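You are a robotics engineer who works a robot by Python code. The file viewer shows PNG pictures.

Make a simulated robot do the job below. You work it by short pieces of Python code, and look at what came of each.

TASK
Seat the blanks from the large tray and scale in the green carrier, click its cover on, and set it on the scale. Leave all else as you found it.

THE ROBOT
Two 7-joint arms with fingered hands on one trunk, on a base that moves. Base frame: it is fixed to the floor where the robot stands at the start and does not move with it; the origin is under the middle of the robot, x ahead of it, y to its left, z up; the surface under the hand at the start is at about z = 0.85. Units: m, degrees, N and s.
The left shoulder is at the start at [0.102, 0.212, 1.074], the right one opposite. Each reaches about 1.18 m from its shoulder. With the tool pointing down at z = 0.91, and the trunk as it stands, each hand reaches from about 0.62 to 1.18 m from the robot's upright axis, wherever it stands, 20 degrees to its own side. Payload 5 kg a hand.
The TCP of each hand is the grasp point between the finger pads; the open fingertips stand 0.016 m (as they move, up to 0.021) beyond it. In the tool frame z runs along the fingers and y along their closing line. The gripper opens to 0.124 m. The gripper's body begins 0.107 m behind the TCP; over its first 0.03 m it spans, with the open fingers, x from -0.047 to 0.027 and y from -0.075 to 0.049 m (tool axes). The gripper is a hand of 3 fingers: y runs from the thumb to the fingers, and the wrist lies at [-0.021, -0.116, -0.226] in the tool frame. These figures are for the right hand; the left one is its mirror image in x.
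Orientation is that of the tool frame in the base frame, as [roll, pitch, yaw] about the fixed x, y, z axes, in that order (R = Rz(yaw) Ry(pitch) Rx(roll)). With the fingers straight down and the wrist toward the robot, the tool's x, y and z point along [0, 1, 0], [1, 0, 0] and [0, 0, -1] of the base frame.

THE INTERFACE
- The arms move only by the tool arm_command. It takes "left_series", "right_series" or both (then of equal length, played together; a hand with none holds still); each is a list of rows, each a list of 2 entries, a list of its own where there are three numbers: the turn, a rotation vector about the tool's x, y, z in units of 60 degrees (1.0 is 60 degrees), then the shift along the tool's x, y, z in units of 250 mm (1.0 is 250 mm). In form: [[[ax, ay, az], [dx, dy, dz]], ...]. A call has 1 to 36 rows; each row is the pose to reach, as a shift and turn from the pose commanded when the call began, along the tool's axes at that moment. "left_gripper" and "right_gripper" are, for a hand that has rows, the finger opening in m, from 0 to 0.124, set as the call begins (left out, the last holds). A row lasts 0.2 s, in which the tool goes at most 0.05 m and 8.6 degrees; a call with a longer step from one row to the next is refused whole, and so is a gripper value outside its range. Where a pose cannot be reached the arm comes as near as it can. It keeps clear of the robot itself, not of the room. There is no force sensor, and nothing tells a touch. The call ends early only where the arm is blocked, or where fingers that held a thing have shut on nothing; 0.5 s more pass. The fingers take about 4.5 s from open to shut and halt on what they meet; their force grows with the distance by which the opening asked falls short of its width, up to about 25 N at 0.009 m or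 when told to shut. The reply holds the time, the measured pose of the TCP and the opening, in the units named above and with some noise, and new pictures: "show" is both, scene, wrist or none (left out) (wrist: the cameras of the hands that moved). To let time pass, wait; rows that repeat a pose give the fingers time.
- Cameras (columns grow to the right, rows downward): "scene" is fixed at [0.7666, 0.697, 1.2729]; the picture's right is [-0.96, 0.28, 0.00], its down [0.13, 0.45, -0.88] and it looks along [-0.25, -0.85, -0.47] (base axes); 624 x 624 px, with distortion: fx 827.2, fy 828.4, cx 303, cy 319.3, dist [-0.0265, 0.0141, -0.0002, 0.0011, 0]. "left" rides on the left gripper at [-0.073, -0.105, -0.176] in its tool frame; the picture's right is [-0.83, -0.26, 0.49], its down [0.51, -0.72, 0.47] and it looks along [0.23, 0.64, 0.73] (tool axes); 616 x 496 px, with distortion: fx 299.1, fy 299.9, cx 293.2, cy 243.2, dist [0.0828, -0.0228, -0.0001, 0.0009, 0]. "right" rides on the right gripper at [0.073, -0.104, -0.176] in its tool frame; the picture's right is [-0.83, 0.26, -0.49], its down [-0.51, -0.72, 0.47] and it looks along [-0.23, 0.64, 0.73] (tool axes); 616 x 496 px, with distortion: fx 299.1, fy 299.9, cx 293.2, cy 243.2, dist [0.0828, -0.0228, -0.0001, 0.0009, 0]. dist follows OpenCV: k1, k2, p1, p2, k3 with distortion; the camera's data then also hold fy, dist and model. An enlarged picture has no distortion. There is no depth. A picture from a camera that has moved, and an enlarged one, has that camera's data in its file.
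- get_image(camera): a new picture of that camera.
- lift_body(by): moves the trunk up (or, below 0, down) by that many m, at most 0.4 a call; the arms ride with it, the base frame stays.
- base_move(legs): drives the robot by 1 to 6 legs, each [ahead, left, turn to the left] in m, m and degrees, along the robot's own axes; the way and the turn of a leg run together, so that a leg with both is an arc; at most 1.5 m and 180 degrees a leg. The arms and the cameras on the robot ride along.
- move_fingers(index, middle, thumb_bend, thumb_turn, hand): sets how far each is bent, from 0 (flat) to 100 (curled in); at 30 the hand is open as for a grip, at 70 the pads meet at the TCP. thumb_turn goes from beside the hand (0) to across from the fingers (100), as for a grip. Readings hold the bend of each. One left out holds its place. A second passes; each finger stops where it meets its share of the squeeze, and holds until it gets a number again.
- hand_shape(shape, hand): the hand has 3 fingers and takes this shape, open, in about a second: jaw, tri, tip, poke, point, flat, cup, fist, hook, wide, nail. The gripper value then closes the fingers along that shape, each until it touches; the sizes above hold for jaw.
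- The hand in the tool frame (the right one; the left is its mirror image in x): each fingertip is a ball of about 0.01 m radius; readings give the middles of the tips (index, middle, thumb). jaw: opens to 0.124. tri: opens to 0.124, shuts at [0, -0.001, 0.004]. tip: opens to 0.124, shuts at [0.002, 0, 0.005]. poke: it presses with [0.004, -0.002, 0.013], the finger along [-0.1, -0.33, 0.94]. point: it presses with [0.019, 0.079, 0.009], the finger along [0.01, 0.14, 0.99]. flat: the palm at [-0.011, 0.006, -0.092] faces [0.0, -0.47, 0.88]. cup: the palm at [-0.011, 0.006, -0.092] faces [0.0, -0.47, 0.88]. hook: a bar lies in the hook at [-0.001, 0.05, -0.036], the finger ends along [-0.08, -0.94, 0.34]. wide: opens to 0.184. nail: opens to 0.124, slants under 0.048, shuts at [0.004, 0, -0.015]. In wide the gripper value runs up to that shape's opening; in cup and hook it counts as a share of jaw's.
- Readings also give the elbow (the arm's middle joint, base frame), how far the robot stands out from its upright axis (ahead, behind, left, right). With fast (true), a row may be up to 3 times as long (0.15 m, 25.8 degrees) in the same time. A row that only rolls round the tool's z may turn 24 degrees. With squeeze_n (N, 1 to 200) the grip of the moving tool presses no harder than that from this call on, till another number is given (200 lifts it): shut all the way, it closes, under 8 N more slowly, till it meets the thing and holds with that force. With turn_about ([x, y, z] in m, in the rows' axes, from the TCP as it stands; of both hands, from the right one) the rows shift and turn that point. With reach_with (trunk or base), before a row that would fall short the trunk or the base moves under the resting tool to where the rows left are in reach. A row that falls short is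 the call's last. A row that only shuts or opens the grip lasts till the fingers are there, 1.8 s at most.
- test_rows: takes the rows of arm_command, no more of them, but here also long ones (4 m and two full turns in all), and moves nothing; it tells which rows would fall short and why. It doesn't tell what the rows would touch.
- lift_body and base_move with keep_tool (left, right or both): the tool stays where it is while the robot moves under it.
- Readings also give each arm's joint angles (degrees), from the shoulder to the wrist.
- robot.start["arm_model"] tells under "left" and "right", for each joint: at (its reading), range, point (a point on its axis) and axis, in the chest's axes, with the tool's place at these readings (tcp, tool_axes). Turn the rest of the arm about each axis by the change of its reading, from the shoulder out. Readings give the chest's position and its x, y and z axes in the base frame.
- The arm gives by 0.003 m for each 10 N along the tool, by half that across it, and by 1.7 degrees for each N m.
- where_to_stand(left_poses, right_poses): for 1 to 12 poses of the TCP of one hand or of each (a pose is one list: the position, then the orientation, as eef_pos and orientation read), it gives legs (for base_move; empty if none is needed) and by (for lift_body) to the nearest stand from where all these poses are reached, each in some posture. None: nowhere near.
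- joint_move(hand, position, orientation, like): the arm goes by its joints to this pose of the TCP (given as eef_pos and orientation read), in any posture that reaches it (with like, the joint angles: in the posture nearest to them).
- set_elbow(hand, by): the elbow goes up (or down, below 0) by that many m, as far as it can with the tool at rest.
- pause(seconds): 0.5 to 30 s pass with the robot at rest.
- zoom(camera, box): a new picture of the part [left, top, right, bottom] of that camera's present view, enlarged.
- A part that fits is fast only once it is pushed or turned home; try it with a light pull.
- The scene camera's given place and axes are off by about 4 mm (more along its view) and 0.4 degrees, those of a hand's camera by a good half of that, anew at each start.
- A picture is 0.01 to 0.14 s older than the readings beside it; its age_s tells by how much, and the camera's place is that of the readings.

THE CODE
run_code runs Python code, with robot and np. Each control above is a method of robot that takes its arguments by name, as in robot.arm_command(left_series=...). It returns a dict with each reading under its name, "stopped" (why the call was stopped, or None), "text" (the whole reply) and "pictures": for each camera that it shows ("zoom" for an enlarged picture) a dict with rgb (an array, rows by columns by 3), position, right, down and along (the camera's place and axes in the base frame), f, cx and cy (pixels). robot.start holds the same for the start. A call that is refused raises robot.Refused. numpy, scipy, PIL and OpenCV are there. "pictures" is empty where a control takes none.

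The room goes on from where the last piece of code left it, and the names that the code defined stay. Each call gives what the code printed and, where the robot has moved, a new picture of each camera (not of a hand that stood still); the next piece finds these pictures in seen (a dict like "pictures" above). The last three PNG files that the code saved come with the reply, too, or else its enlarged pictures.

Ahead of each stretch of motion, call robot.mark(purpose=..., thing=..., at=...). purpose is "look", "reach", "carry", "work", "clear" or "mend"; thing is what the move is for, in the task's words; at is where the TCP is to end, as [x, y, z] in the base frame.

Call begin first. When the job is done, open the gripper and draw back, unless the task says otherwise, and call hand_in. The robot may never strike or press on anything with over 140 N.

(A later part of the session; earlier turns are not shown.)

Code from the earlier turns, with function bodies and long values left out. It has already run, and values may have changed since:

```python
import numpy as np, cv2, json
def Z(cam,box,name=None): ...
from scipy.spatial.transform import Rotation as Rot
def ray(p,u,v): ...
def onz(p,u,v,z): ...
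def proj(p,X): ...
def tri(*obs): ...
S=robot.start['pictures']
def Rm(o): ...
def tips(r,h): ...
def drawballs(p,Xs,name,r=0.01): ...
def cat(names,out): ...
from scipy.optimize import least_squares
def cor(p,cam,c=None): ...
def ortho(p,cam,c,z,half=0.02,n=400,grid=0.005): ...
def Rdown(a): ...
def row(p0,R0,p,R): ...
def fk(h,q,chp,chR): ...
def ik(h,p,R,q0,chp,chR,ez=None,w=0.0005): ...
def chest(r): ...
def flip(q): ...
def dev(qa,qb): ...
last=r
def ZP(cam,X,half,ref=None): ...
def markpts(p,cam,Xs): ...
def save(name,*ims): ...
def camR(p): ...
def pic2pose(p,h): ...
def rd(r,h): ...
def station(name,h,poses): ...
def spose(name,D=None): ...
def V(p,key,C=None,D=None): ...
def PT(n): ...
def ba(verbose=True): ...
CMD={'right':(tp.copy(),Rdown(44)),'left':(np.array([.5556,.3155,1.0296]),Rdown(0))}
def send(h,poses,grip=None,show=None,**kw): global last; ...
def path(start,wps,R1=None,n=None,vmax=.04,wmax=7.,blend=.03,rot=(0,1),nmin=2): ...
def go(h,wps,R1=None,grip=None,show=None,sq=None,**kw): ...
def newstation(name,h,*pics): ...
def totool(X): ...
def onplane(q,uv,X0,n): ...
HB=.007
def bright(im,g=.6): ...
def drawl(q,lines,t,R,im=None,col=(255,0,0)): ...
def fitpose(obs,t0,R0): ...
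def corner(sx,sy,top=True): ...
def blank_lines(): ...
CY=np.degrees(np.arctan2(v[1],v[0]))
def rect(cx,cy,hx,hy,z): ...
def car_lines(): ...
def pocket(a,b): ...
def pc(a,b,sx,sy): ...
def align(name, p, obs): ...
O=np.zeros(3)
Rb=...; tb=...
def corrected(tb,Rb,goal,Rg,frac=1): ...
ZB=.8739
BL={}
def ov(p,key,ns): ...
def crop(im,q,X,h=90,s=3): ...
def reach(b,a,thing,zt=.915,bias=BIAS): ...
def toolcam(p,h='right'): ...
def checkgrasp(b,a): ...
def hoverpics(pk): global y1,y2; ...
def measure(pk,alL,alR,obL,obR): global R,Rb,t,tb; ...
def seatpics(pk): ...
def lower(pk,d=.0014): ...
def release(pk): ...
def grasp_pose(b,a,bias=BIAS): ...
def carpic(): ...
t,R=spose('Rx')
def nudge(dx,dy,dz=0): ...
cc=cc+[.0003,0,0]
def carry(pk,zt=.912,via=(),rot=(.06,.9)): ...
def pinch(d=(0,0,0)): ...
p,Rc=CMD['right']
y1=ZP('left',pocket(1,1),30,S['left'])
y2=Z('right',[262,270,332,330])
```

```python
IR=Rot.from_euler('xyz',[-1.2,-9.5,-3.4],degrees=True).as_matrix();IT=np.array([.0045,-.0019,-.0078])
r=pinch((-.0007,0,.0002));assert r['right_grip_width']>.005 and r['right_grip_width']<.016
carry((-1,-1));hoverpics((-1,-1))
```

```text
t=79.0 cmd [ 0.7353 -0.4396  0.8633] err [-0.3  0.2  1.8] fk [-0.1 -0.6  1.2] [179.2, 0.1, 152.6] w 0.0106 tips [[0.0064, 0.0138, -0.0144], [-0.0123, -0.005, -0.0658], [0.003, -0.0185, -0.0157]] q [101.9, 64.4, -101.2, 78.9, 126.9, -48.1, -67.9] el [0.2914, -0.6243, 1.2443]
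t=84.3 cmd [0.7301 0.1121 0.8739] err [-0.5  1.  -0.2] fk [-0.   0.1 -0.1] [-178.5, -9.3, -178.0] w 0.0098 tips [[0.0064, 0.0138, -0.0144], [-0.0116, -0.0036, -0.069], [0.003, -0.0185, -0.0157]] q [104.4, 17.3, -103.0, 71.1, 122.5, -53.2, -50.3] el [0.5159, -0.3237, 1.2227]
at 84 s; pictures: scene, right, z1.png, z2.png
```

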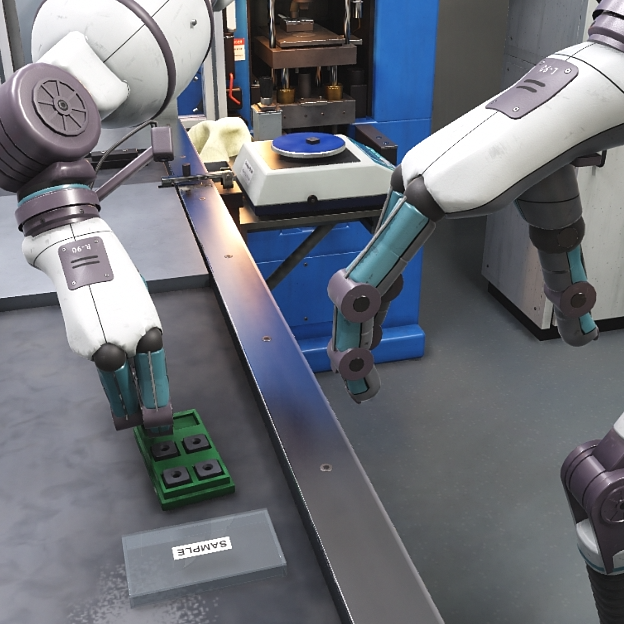

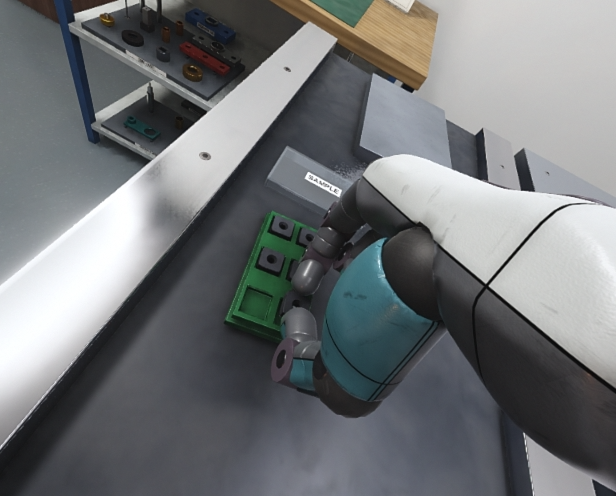

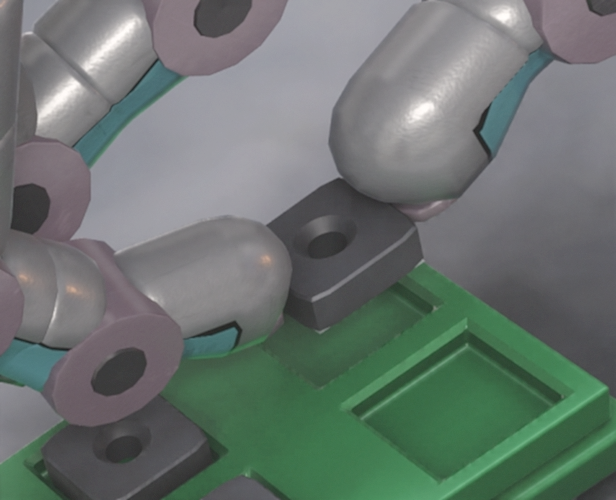

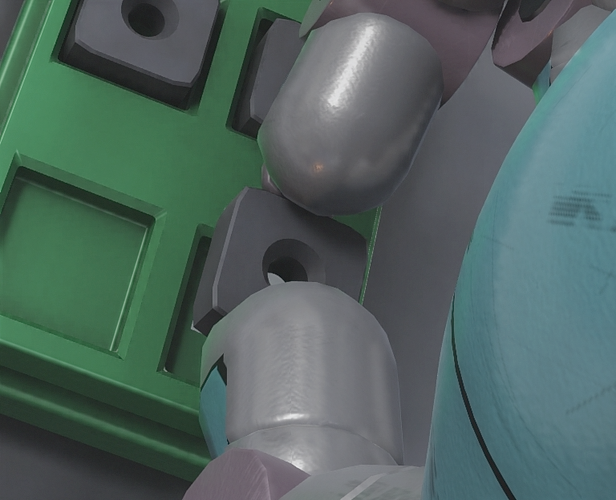

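```python
measure((-1,-1),[(pc(1,-1,-1,1),(339,405)),(pc(1,-1,-1,-1),(467,316)),(pc(1,-1,1,-1),(575,393)),(pc(1,-1,1,1),(443,483)),(pc(-1,-1,1,-1),(446,301)),(pc(-1,-1,1,1),(320,389)),(cc[1],(608,392)),(pc(-1,0,1,-1),(229,451)),(pc(-1,0,-1,1),(23,462))],
 [(pc(1,-1,1,1),(16,150)),(pc(1,-1,-1,1),(168,210)),(pc(1,-1,-1,-1),(123,358)),(pc(-1,-1,1,1),(198,222)),(pc(-1,-1,1,-1),(156,372)),(pc(1,0,1,-1),(50,60)),(pc(1,0,-1,-1),(197,114)),(pc(-1,0,1,-1),(225,125)),(pc(-1,0,1,1),(259,7))],
 [(O,(323,237)),(corner(1,1),(312,301)),(corner(1,1,0),(318,330)),(corner(1,-1),(416,227)),(corner(1,-1,0),(423,258)),(corner(-1,-1),(338,176))],
 [(corner(1,1),(246,186)),(corner(-1,1),(367,237)),(corner(1,-1),(213,307)),(corner(1,-1,0),(193,326)),(O,(294,269))])
```

```text
R16 [0.7295 0.1126 0.8743] -cmd [-0.6302  0.544   0.3494] [-178.4919   -9.2896 -178.0222]
L1 shift [-0.4098  0.2213 -0.3365] res [0.22 0.2  0.24 0.17 0.16 0.35 0.92 0.32 0.22]
R16 shift [-0.0898 -0.5066 -0.3899] res [0.16 0.13 0.09 0.16 0.25 0.16 0.4  0.38 0.27]
res mm [0.2  0.07 0.36 0.11 0.12 0.06 0.21 0.16 0.06 0.04 0.12]
in hand [ 0.0046 -0.002  -0.0085] [ 0.0941 -6.3473 -2.9322]
vs pocket [  1.4848  -0.1335 -10.3053] [1.1086 3.0082 0.7032]
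at 84 s; pictures: z1.png
```

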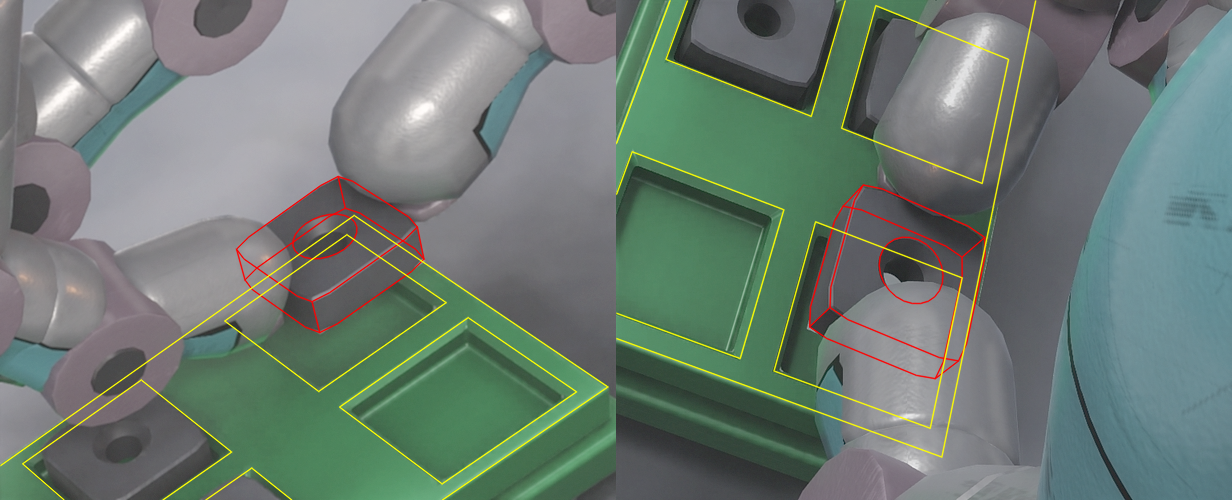

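```python
def lower(pk,d=.0014,off=(0,0)):
    p,Rn=corrected(tb,Rb,pocket(*pk)+Rdown(CY)@[off[0],off[1],d],Rdown(CY))
    go('right',[p+[0,0,.004],p],Rn,vmax=.005,wmax=4.5,rot=(0,.7));seatpics(pk)
def seatpics(pk):
    global y1,y2
    y1=ZP('left',pocket(*pk),30,S['left']);y2=Z('right',[262,270,332,330])
    save('z1.png',bright(y1['rgb'],.7));save('z2.png',bright(y2['rgb'],.7))
lower((-1,-1),.0008,(.0003,.0004))
```

```text
t=85.3 cmd [0.7313 0.1128 0.8631] err [ 0.5 -0.8 -1.2] fk [-0.7  0.1 -0.7] [-179.3, -6.5, -176.7] w 0.0098 tips [[0.0064, 0.0138, -0.0144], [-0.0116, -0.0036, -0.069], [0.003, -0.0185, -0.0157]] q [103.4, 18.0, -102.7, 72.3, 120.8, -50.9, -52.0] el [0.5143, -0.3265, 1.2133]
at 85 s; pictures: scene, right, z1.png, z2.png
```

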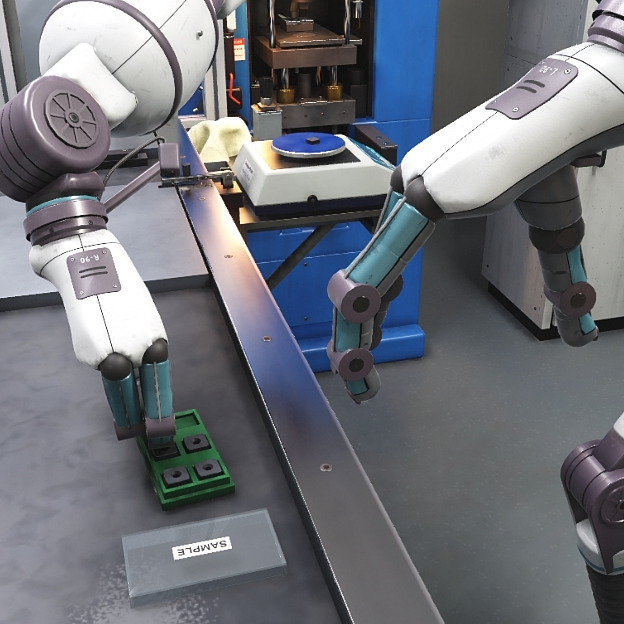

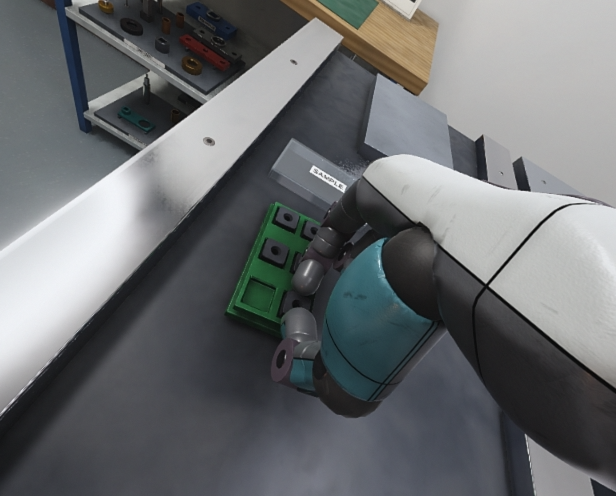

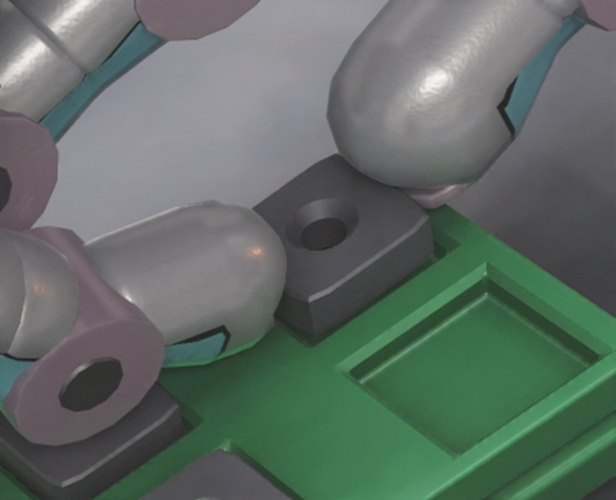

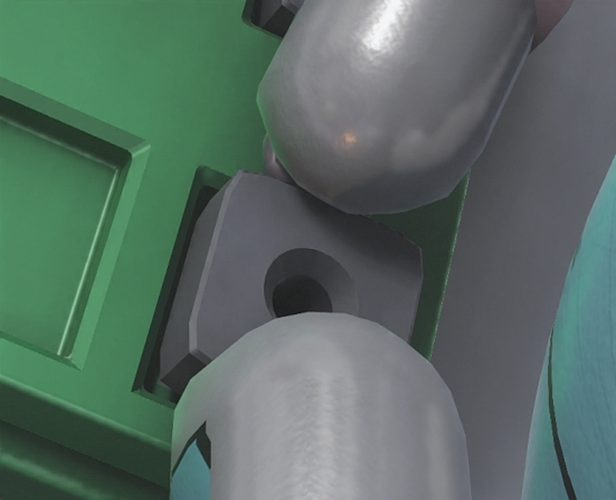

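```python
def release(pk,w=.021):
    robot.mark(purpose='clear',thing='blank',at=list(map(float,CMD['right'][0]+[0,0,.02])))
    send('right',[CMD['right']],grip=w);seatpics(pk)
release((-1,-1),.0185)
```

```text
t=86.3 cmd [0.7313 0.1128 0.8631] err [ 0.5 -1.2 -1.3] fk [ 0.2 -0.6 -0.7] [-179.3, -6.5, -176.7] w 0.0169 tips [[0.0052, 0.0192, -0.0133], [-0.0125, -0.0038, -0.06], [0.003, -0.0208, -0.0161]] q [103.4, 18.0, -102.7, 72.2, 120.8, -50.9, -52.1] el [0.5155, -0.3264, 1.2155]
at 86 s; pictures: scene, right, z1.png, z2.png
```

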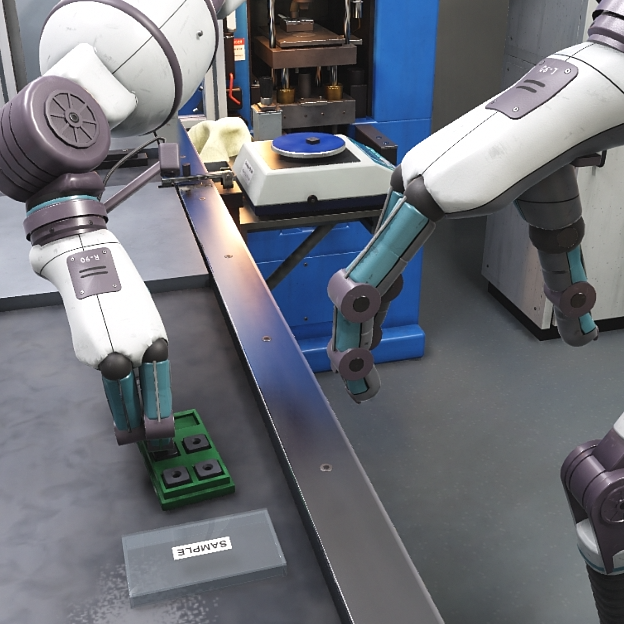

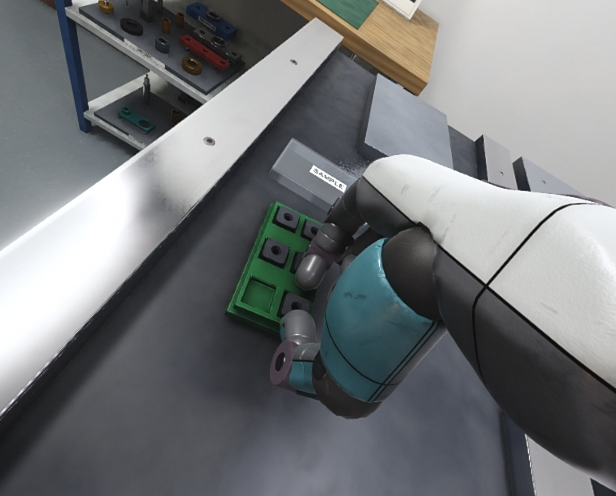

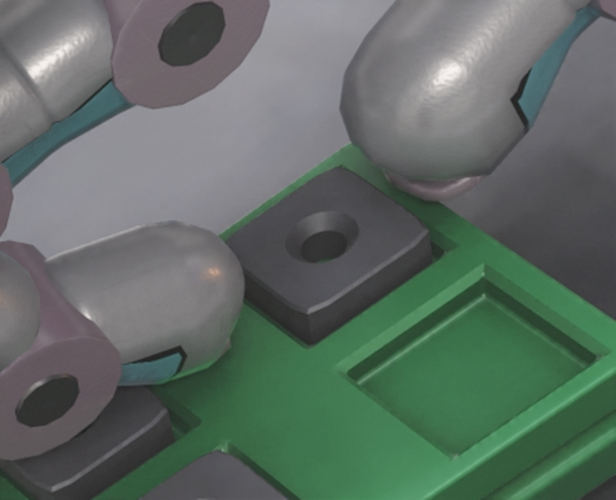

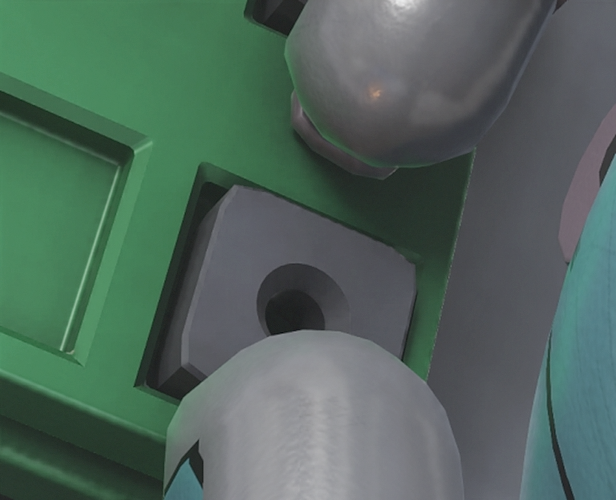

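```python
sd=Z('scene',[292,119,332,159]);save('z1.png',bright(sd['rgb']))
se=Z('scene',[215,85,425,255]);save('z2.png',se['rgb'])
```

```text
at 86 s; pictures: z1.png, z2.png
```

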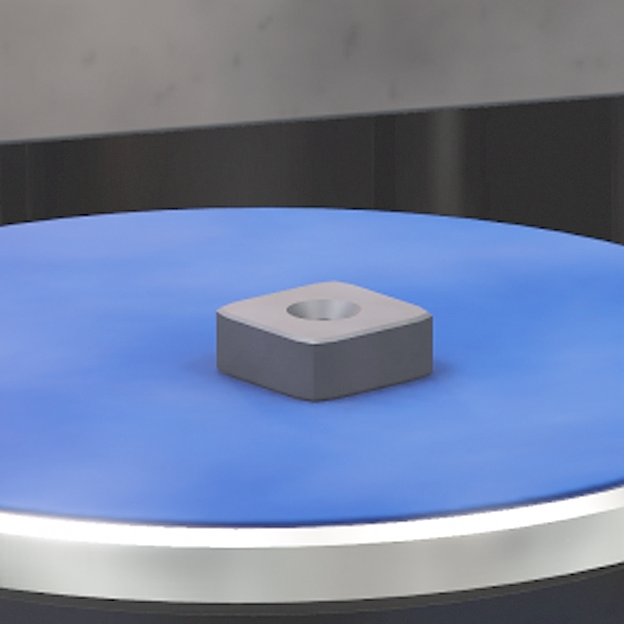

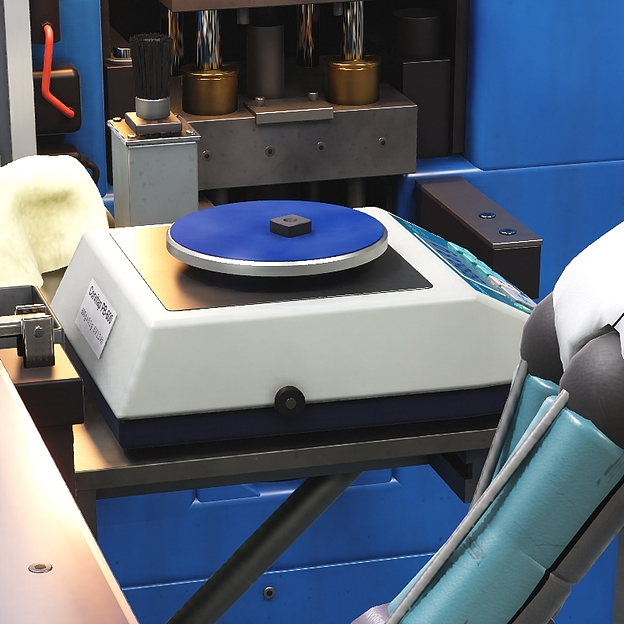

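```python
def fitflat(obs,t0,a0):
    def f(x):
        R=Rdown(x[3]*100);r=[]
        for q,X,uv in obs:
            o,d=ray(q,*uv);r+=list(np.cross(x[:3]+R@X-o,d))
        return np.array(r)*1e3
    s=least_squares(f,np.r_[t0,a0/100]);print('res',np.round(np.linalg.norm(s.fun.reshape(-1,3),axis=1),2));return s.x[:3],s.x[3]*100
q=V(sd,'scene')
obs6=[(q,O,(325,309)),(q,corner(1,1),(314,344)),(q,corner(1,1,0),(315,401)),(q,corner(-1,1),(217,313)),(q,corner(-1,1,0),(217,370)),(q,corner(1,-1),(433,316)),(q,corner(1,-1,0),(433,373)),(q,corner(-1,-1),(335,283))]
b6,a6=fitflat(obs6,[.36,-.64,.88],22);print(b6,a6)
p,Rg=grasp_pose(b6,a6);c=CMD['right'][0]
o=path(CMD['right'],[[c[0],c[1],.93],[.56,-.25,.975],[p[0],p[1],.965]],Rg,vmax=.047,rot=(.05,.95),blend=.05)
print(len(o),robot.test_rows(right_series=[row(*CMD['right'],*x) for x in o])['text'])
```

```text
res [0.07 0.13 0.16 0.26 0.08 0.04 0.17 0.06]
[ 0.3633 -0.6292  0.8818] 22.820488895411643
24 every row is in reach
right fingertips at the last pose, as now bent (base frame): [[0.383, -0.622, 0.979], [0.366, -0.646, 1.025], [0.347, -0.637, 0.981]]
at 86 s; pictures: scene
```

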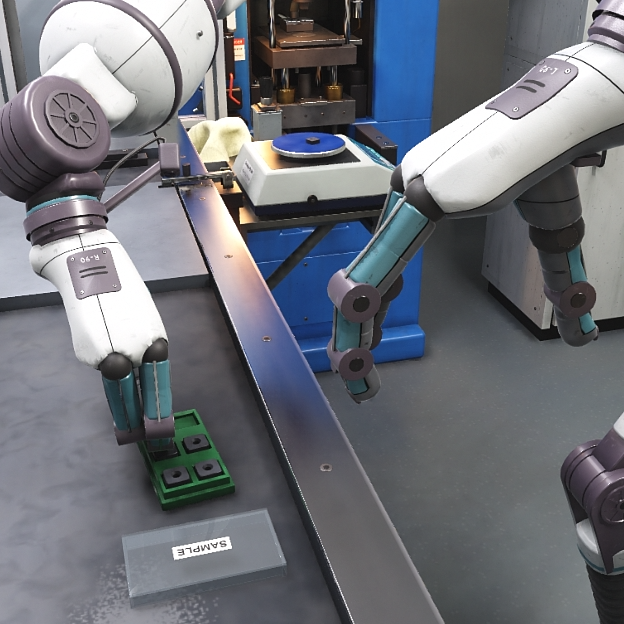

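```python
o=path(CMD['right'],[[c[0],c[1],.925],[.56,-.25,.96],[p[0],p[1],.945]],Rg,vmax=.047,rot=(.05,.95),blend=.05)
robot.mark(purpose='reach',thing='blank on the scale',at=list(map(float,p)))
r=send('right',o,show='wrist')
h6=ZP('right',b6,32,r['pictures']['right']);save('z1.png',bright(h6['rgb']));zcar=carpic()
```

```text
t=91.6 cmd [ 0.3672 -0.6327  0.945 ] err [-0.4 -0.2 -0.3] fk [ 0.4 -0.5 -0.5] [179.1, -0.1, 109.9] w 0.0174 tips [[0.0052, 0.0192, -0.0133], [-0.0131, -0.0051, -0.0567], [0.0031, -0.0199, -0.016]] q [127.6, 124.3, -113.4, 117.5, 96.5, -51.3, -31.8] el [-0.1713, -0.6256, 1.2164]
at 92 s; pictures: scene, right, z1.png, z2.png
```

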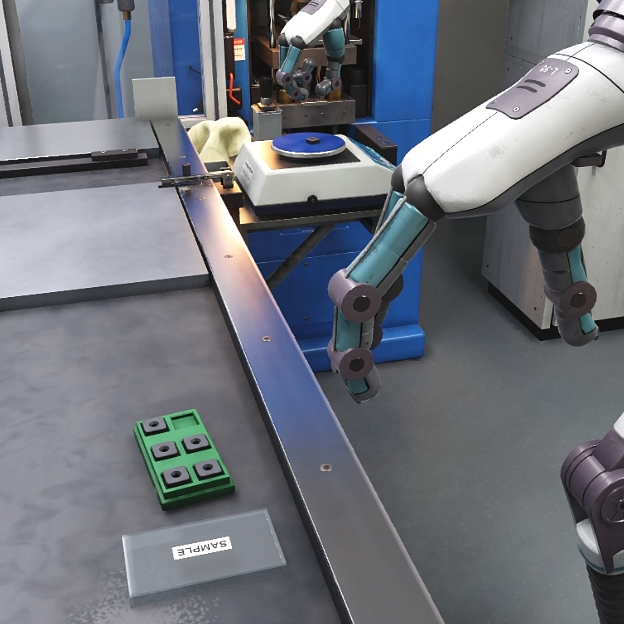

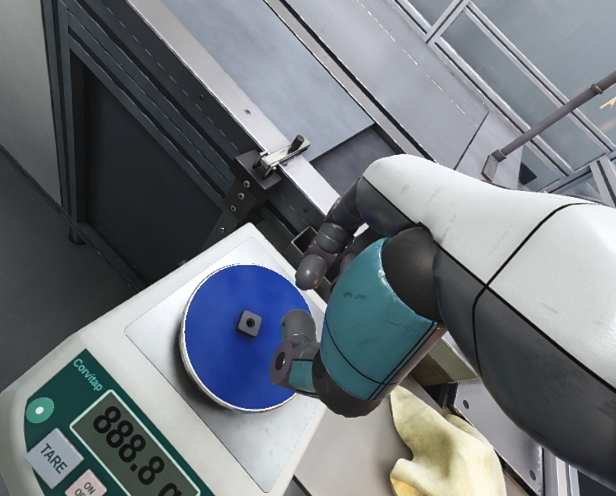

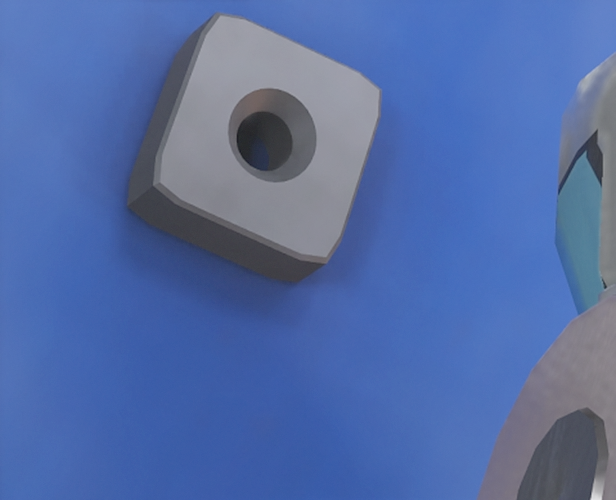

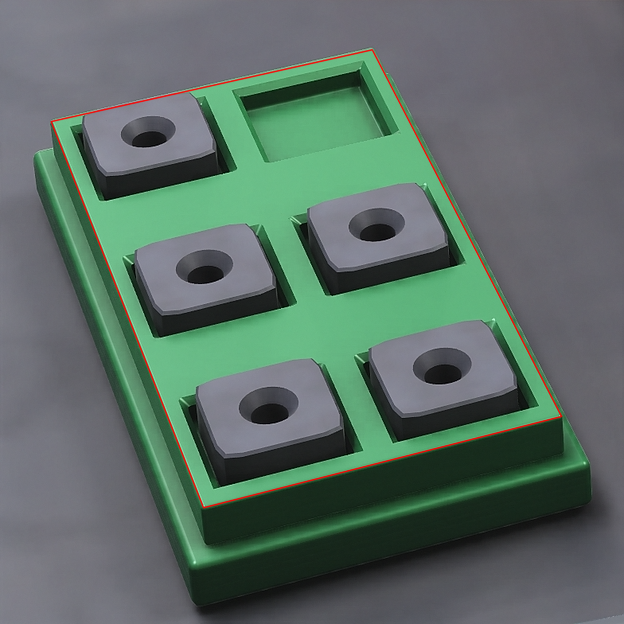

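```python
newstation('S1','right',seen['right'],h6)
qh=V(h6,'S1')
b6,a6=fitflat(obs6+[(qh,O,(272,135)),(qh,corner(1,1),(217,13)),(qh,corner(-1,1),(381,90)),(qh,corner(-1,-1),(326,263)),(qh,corner(1,-1),(154,184)),(qh,corner(1,-1,0),(127,207)),(qh,corner(-1,-1,0),(295,282))],b6,a6);print(b6,a6)
t,R=spose('S1');T=t+np.array(last['right_fingertips'])@R.T
sf=ZP('scene',T[[0,2]].mean(0),25,S['scene']);drawballs(V(sf,'scene'),T[[0,2]],'z1.png',.0097)
hp=Z('right',[160,250,340,420]);save('z2.png',hp['rgb'])
S1tips=np.array(last['right_fingertips'])
```

```text
S1 [ 0.367  -0.6326  0.9458] -cmd [-0.1126  0.1544  0.7661] [179.0597  -0.1637 109.9483]
res [0.11 0.12 0.21 0.37 0.17 0.1  0.16 0.11 0.07 0.22 0.08 0.1  0.28 0.25 0.14]
[ 0.3664 -0.6195  0.8848] 22.70106068621096
at 92 s; pictures: z1.png, z2.png
```

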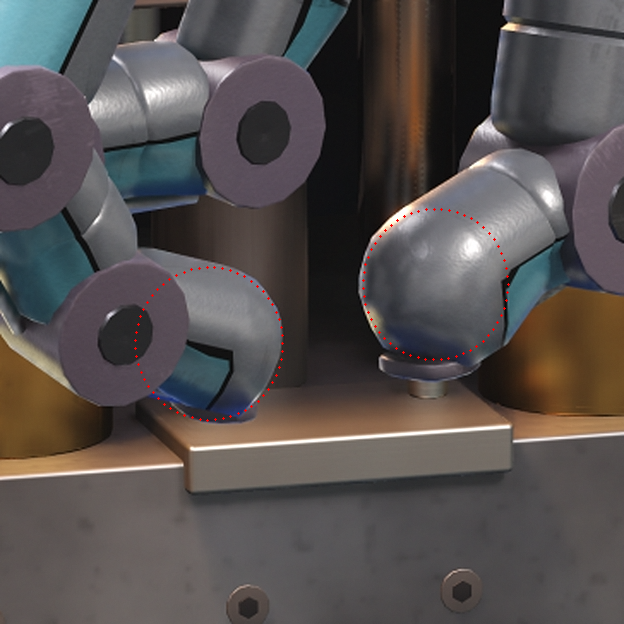

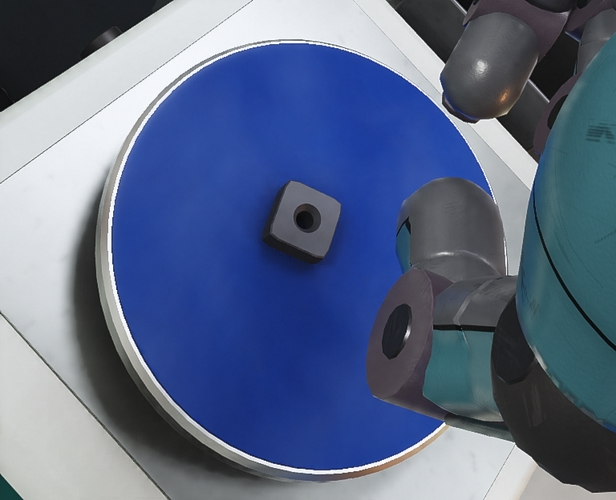

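```python
ZPAN=b6[2]-HB
P=np.array([onz(V(hp,'S1'),u,v,ZPAN) for u,v in [(112,230),(128,155),(190,78),(295,42),(400,70),(470,145),(135,335),(220,437),(330,470),(420,438)]])
s=least_squares(lambda x:np.linalg.norm(P[:,:2]-x[:2],axis=1)-x[2],[.37,-.62,.06]);PAN=np.r_[s.x[:2],ZPAN];print(PAN,s.x[2],s.fun*1e3)
p,Rg=grasp_pose(b6,a6,np.array([-.0001,.0001,.0008]))
robot.mark(purpose='reach',thing='blank on the scale',at=list(map(float,p)))
o=path(CMD['right'],[p+[0,0,.025],p+[0,0,.004]],Rg,vmax=.02,rot=(0,.6))+[(p+[0,0,.001],Rg),(p,Rg)]
send('right',o,grip=.028);checkgrasp(b6,a6)
```

```text
[ 0.3728 -0.6276  0.8778] 0.06114643525707564 [ 0.3076  0.2733 -0.6034 -0.4144  0.9265 -0.2675 -0.2187  0.1267  0.4207 -0.5509]
t=93.2 cmd [ 0.3696 -0.6225  0.874 ] err [-1.2  0.4  1.5] fk [-0.2 -0.1  0.9] [179.2, 0.1, 110.0] w 0.027 tips [[0.0046, 0.024, -0.0141], [-0.0131, -0.0051, -0.0567], [0.0021, -0.0255, -0.0158]] q [128.8, 123.0, -122.8, 116.0, 93.4, -43.6, -32.9] el [-0.162, -0.6295, 1.2064]
at 93 s; pictures: scene, right, z1.png
```

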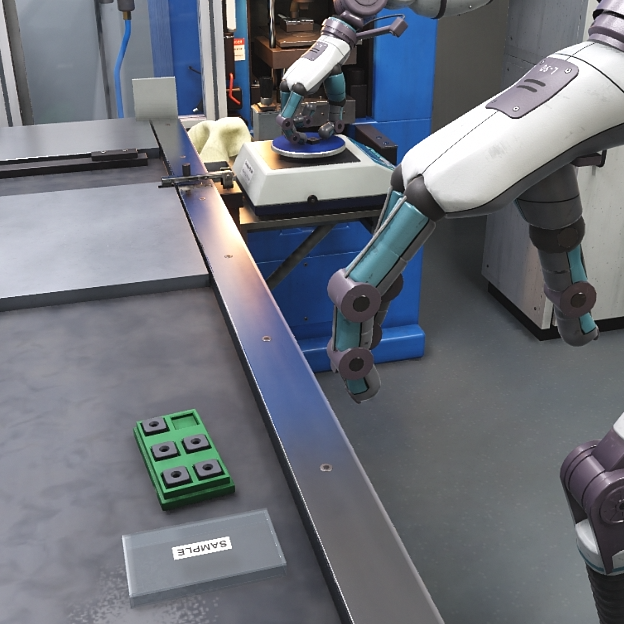

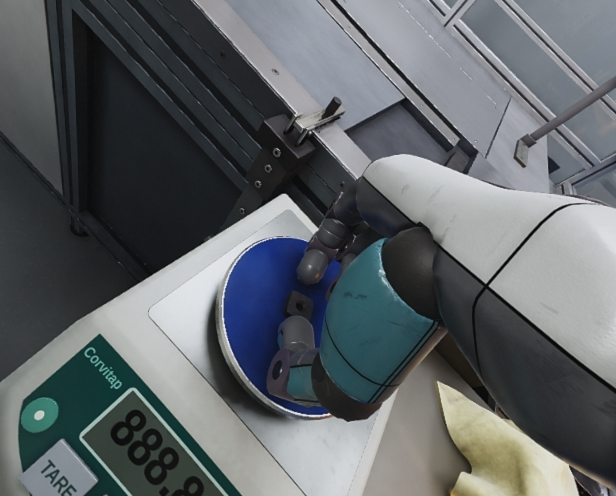

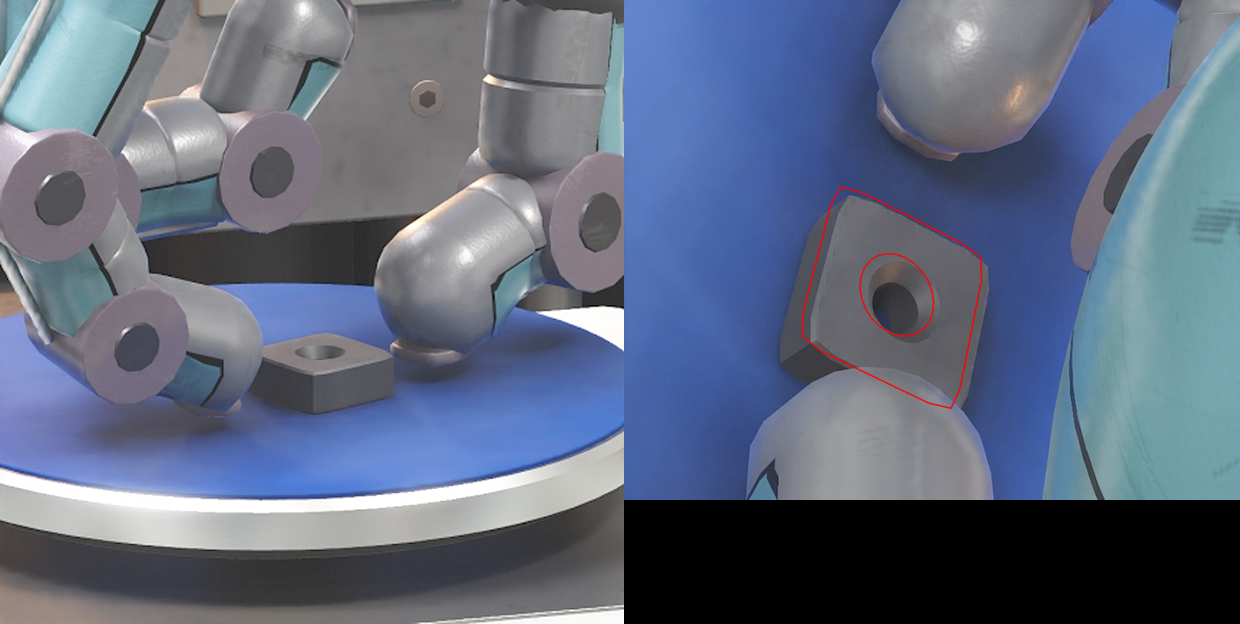

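```python
r=pinch((-.0008,0,.0003));assert r['right_grip_width']>.005 and r['right_grip_width']<.016
robot.mark(purpose='carry',thing='blank',at=list(map(float,pocket(1,-1))))
c,Rc=CMD['right']
send('right',[(c+[0,0,z],Rc) for z in (.003,.009,.017,.024)])
s=ZP('scene',b6+[0,0,.025],30,S['scene']);h=Z('right',[245,258,355,346]);save('z1.png',bright(s['rgb']),bright(h['rgb']))
```

```text
t=95.1 cmd [ 0.3699 -0.6233  0.8737] err [-0.7 -0.8  1.7] fk [-0.8 -1.2  0.8] [179.2, 0.0, 109.9] w 0.0105 tips [[0.0058, 0.0134, -0.0141], [-0.0129, -0.0047, -0.0654], [0.0027, -0.0203, -0.0156]] q [128.8, 123.0, -122.8, 115.8, 93.5, -43.6, -33.1] el [-0.162, -0.6295, 1.2064]
t=96.4 cmd [ 0.3699 -0.6233  0.8977] err [-0.9 -0.4 -0.8] fk [ 0.9 -1.  -0.4] [179.2, -0.1, 109.9] w 0.0101 tips [[0.0058, 0.0134, -0.0141], [-0.0133, -0.0035, -0.0686], [0.0027, -0.0203, -0.0156]] q [127.7, 123.2, -119.4, 116.9, 94.3, -45.5, -32.1] el [-0.1652, -0.6273, 1.2112]
at 96 s; pictures: scene, right, z1.png
```

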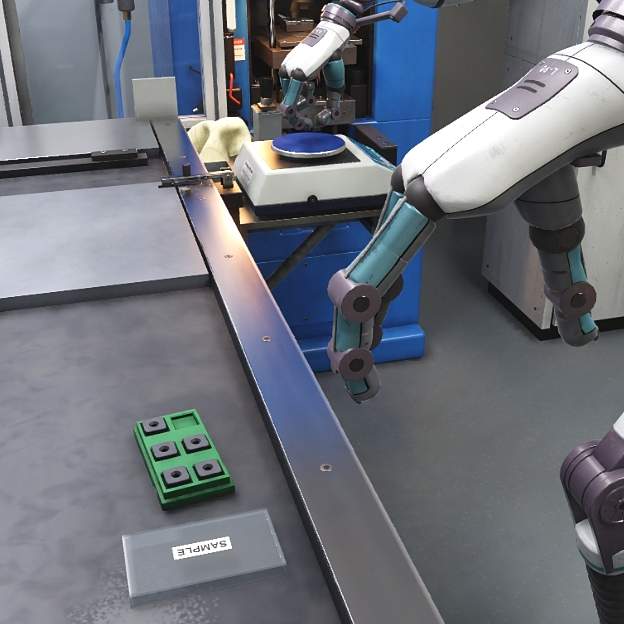

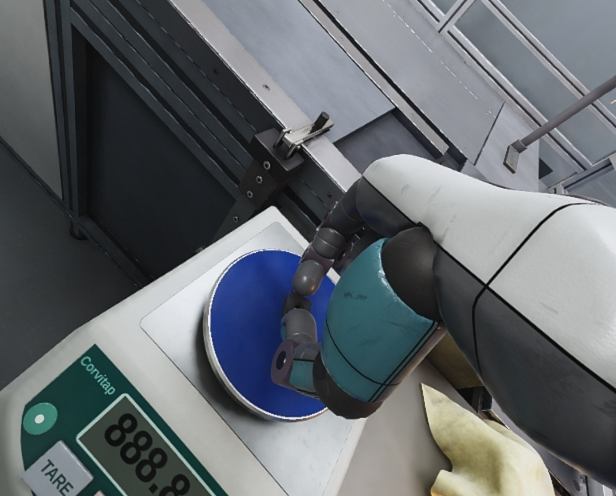

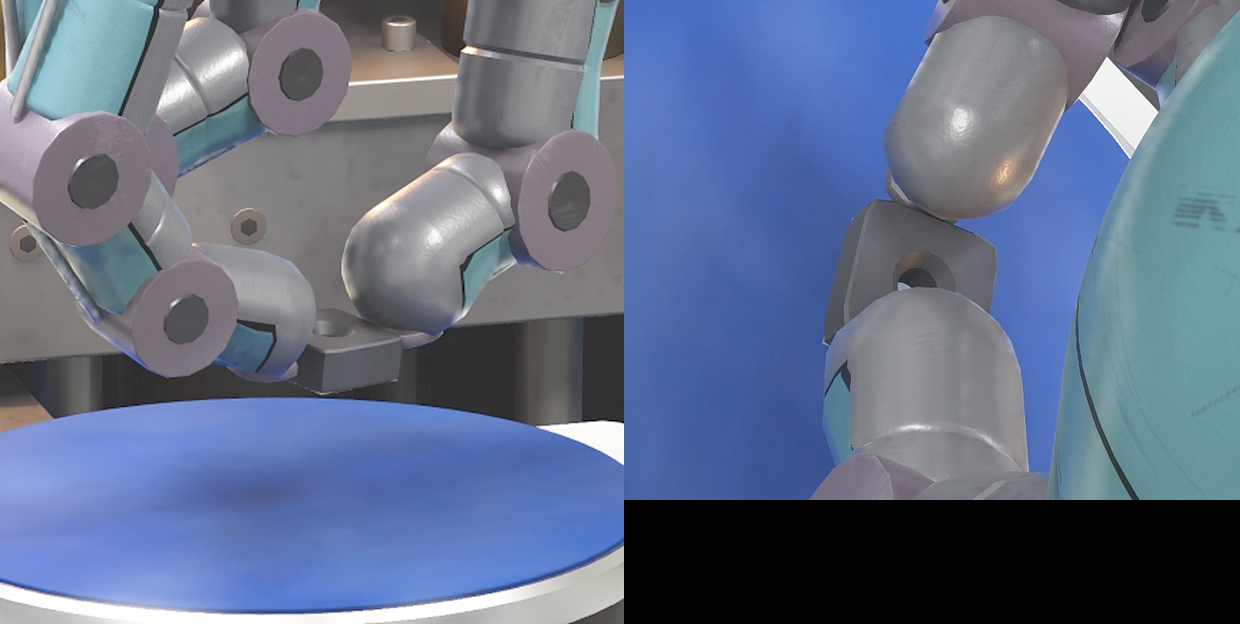

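```python
IR=Rot.from_euler('xyz',[-.8,-7.5,-3.4],degrees=True).as_matrix();IT=np.array([.0043,-.0032,-.0082])
c,Rc=CMD['right'];pk=(1,-1)
Rt=Rdown(CY)@IR.T;tgt=pocket(*pk)+[0,0,HB+.010]-Rt@IT+[.0004,0,0]
robot.mark(purpose='carry',thing='blank',at=list(map(float,tgt-[0,0,.011])))
o=path(CMD['right'],[c+[.01,.01,.045],[.66,-.36,.945],[tgt[0],tgt[1],.915],tgt],Rt,vmax=.038,rot=(.04,.92),blend=.12)
tr=robot.test_rows(right_series=[row(*CMD['right'],*x) for x in o[:36]]);print(len(o));assert 'every row' in tr['text'],tr['text']
assert len(o)<=36
send('right',o);hoverpics(pk)
```

```text
31
t=103.1 cmd [0.7053 0.1109 0.8741] err [-2.  -2.3 -1.2] fk [-2.7 -1.7 -2.4] [-179.0, -7.5, -177.9] w 0.0088 tips [[0.0051, 0.0131, -0.0133], [-0.0133, -0.0035, -0.0686], [0.0027, -0.0203, -0.0156]] q [107.3, 19.7, -107.7, 78.5, 123.1, -46.9, -48.4] el [0.5184, -0.3399, 1.2455]
at 103 s; pictures: scene, right, z1.png, z2.png
```

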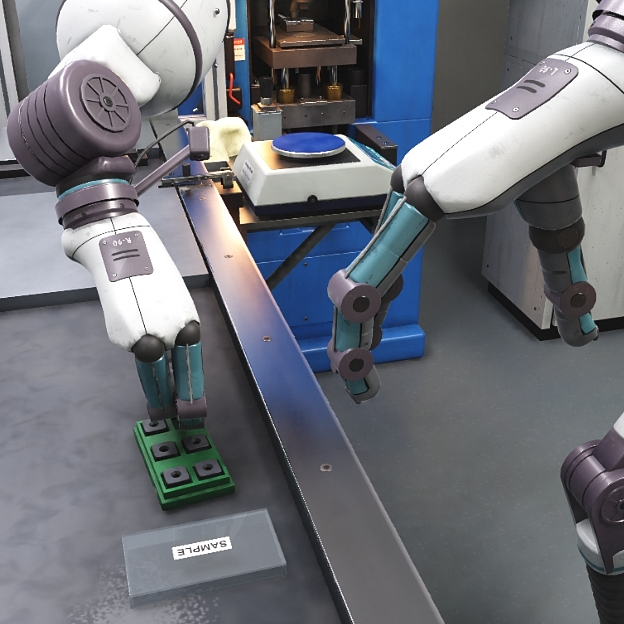

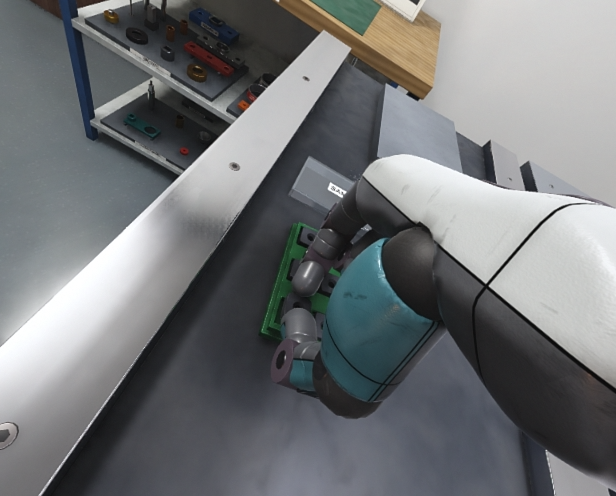

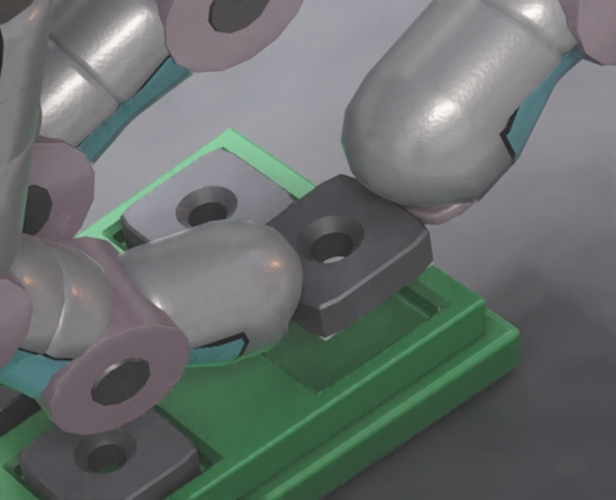

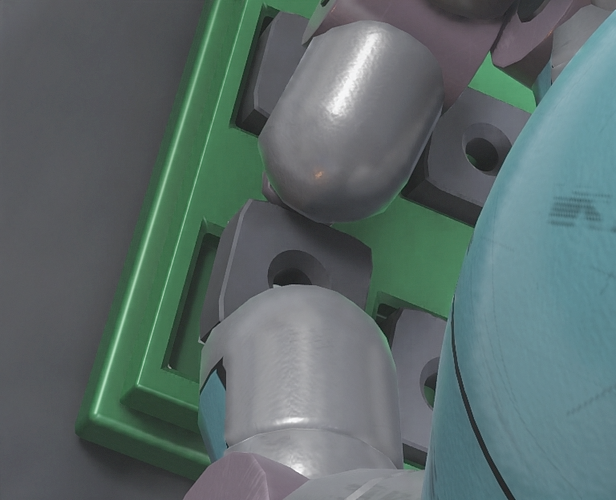

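```python
import time;time.sleep(.8)
hoverpics(pk);print(pic2pose(y2,'right')[0]-CMD['right'][0],pic2pose(seen['right'],'right')[0]-CMD['right'][0],last['chest position'],last['left_eef_pos'])
```

```text
[-0.0032 -0.0025 -0.    ] [-0.0032 -0.0025 -0.    ] [0.0381, 0.0003, 1.3] [0.5552, 0.316, 1.0299]
at 103 s; pictures: z1.png, z2.png
```

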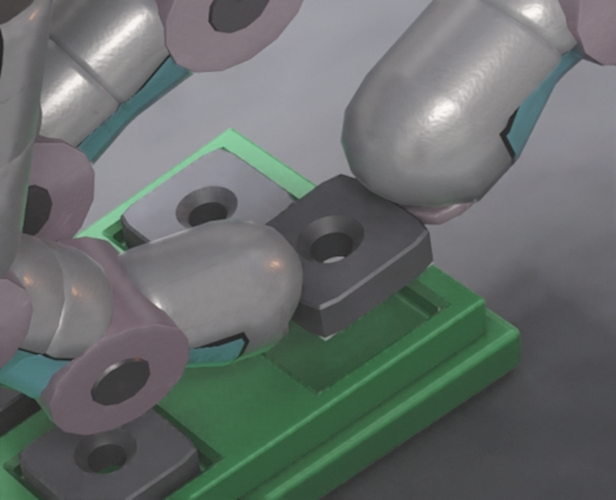

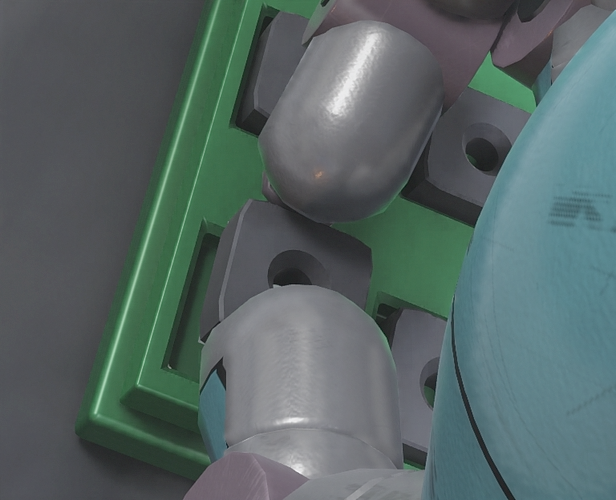

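```python
measure(pk,[(pc(1,-1,1,-1),(451,301)),(pc(1,-1,1,1),(317,396)),(cc[1],(484,298)),(cc[0],(229,128)),(pc(1,0,1,-1),(224,458)),(pc(1,0,-1,1),(3,467)),(pc(-1,-1,-1,1),(101,233))],
 [(pc(1,-1,1,1),(203,218)),(pc(1,-1,1,-1),(160,368)),(cc[1],(135,386)),(pc(-1,-1,1,1),(377,290)),(pc(1,0,1,-1),(229,124)),(pc(1,0,1,1),(264,2))],
 [(O,(331,239)),(corner(1,1),(320,309)),(corner(1,1,0),(324,336)),(corner(1,-1),(428,232)),(corner(1,-1,0),(433,262)),(corner(-1,-1),(343,174))],
 [(corner(1,1),(250,199)),(corner(-1,1),(371,250)),(corner(1,-1),(220,320)),(corner(1,-1,0),(199,340)),(O,(298,281))])
print('tracking',(t-CMD['right'][0])*1e3)
p,Rn=corrected(tb,Rb,pocket(*pk)+Rdown(CY)@[0,.0003,-.003],Rdown(CY))
p=p+.7*(t-CMD['right'][0])
go('right',[p],Rn,vmax=.005,wmax=4.5);seatpics(pk)
```

```text
R17 [0.7026 0.1087 0.8729] -cmd [-2.6536 -2.1468 -1.2148] [-179.0237   -7.5214 -177.8715]
L1 shift [-0.802   0.5013 -0.118 ] res [0.37 0.07 0.09 0.12 0.2  0.16 0.18]
R17 shift [ 0.9069  0.9545 -0.0629] res [0.11 0.11 0.31 0.18 0.16 0.26]
res mm [0.15 0.13 0.41 0.21 0.13 0.2  0.16 0.12 0.16 0.12 0.24]
in hand [ 0.0033 -0.003  -0.008 ] [ 0.9292 -6.3068 -3.1259]
vs pocket [ 0.6548 -1.0986 -8.3524] [1.4867 1.2569 0.4222]
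tracking [-1.7467 -1.1923 -1.2777]
t=103.9 cmd [0.7046 0.1115 0.868 ] err [ 0.6 -1.1 -1. ] fk [ 0.5 -1.6 -1.7] [179.4, -6.3, -177.1] w 0.0088 tips [[0.0051, 0.0131, -0.0133], [-0.0133, -0.0035, -0.0686], [0.0027, -0.0203, -0.0156]] q [106.1, 20.3, -106.7, 78.6, 122.7, -45.8, -50.3] el [0.5131, -0.346, 1.2354]
at 104 s; pictures: scene, right, z1.png, z2.png
```

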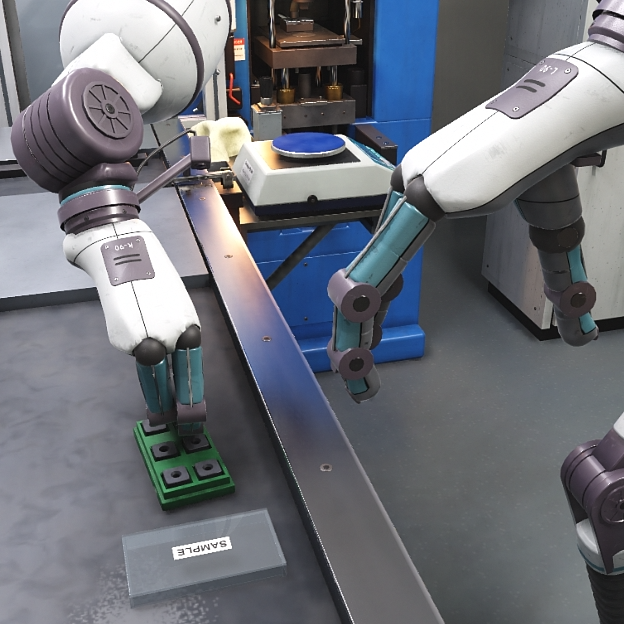

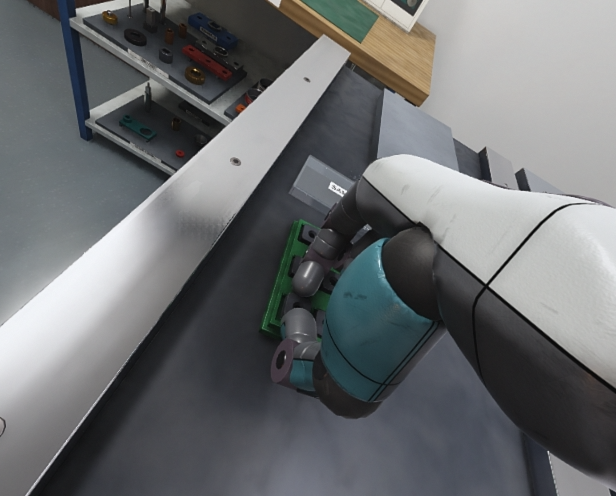

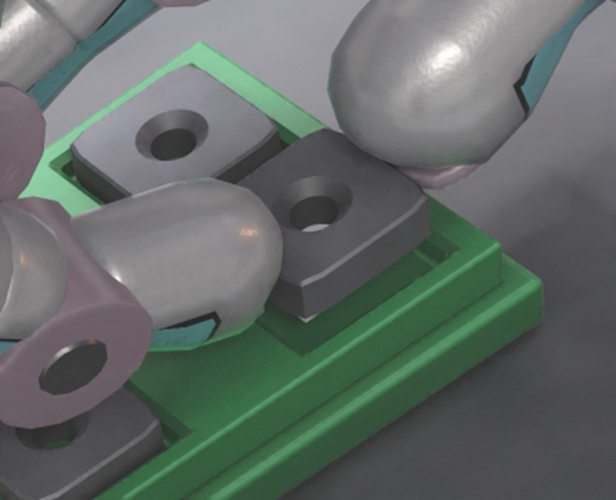

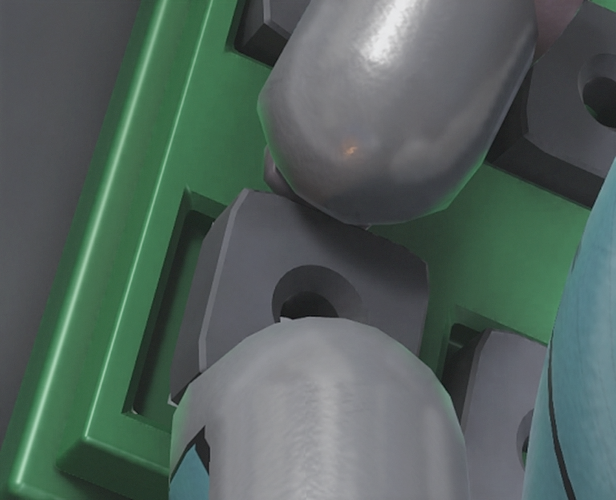

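```python
measure(pk,[(pc(1,-1,1,-1),(462,247)),(pc(1,-1,1,1),(301,358)),(cc[1],(501,243)),(cc[0],(198,41)),(pc(1,0,1,-1),(192,432)),(pc(-1,-1,-1,1),(48,165))],
 [(pc(1,-1,1,1),(186,185)),(pc(1,-1,1,-1),(120,412)),(cc[1],(84,438)),(pc(-1,-1,1,1),(450,303)),(pc(1,0,1,-1),(225,48))],
 [(O,(313,204)),(corner(1,1),(302,286)),(corner(1,1,0),(304,319)),(corner(1,-1),(428,198)),(corner(1,-1,0),(432,233)),(corner(-1,-1),(326,128))],
 [(corner(1,1),(246,187)),(corner(-1,1),(428,265)),(corner(1,-1),(201,373)),(corner(1,-1,0),(170,401)),(O,(319,311))])
print('tracking',(t-CMD['right'][0])*1e3)
```

```text
R18 [0.7044 0.1098 0.8673] -cmd [-0.1909 -1.7094 -0.6855] [ 179.4175   -6.3287 -177.1567]
L1 shift [-0.8266 -0.0249 -0.2824] res [0.23 0.18 0.17 0.07 0.23 0.28]
R18 shift [ 0.3984  0.1486 -0.1861] res [0.25 0.12 0.15 0.16 0.13]
res mm [0.09 0.13 0.23 0.12 0.09 0.17 0.03 0.1  0.19 0.13 0.24]
in hand [ 0.0031 -0.0026 -0.0074] [ 0.7013 -6.6006 -3.3618]
vs pocket [-0.7777 -0.6185 -1.9938] [-0.247  -0.3161 -0.3502]
tracking [ 0.2075 -1.5609 -0.8715]
at 104 s; pictures: z1.png
```

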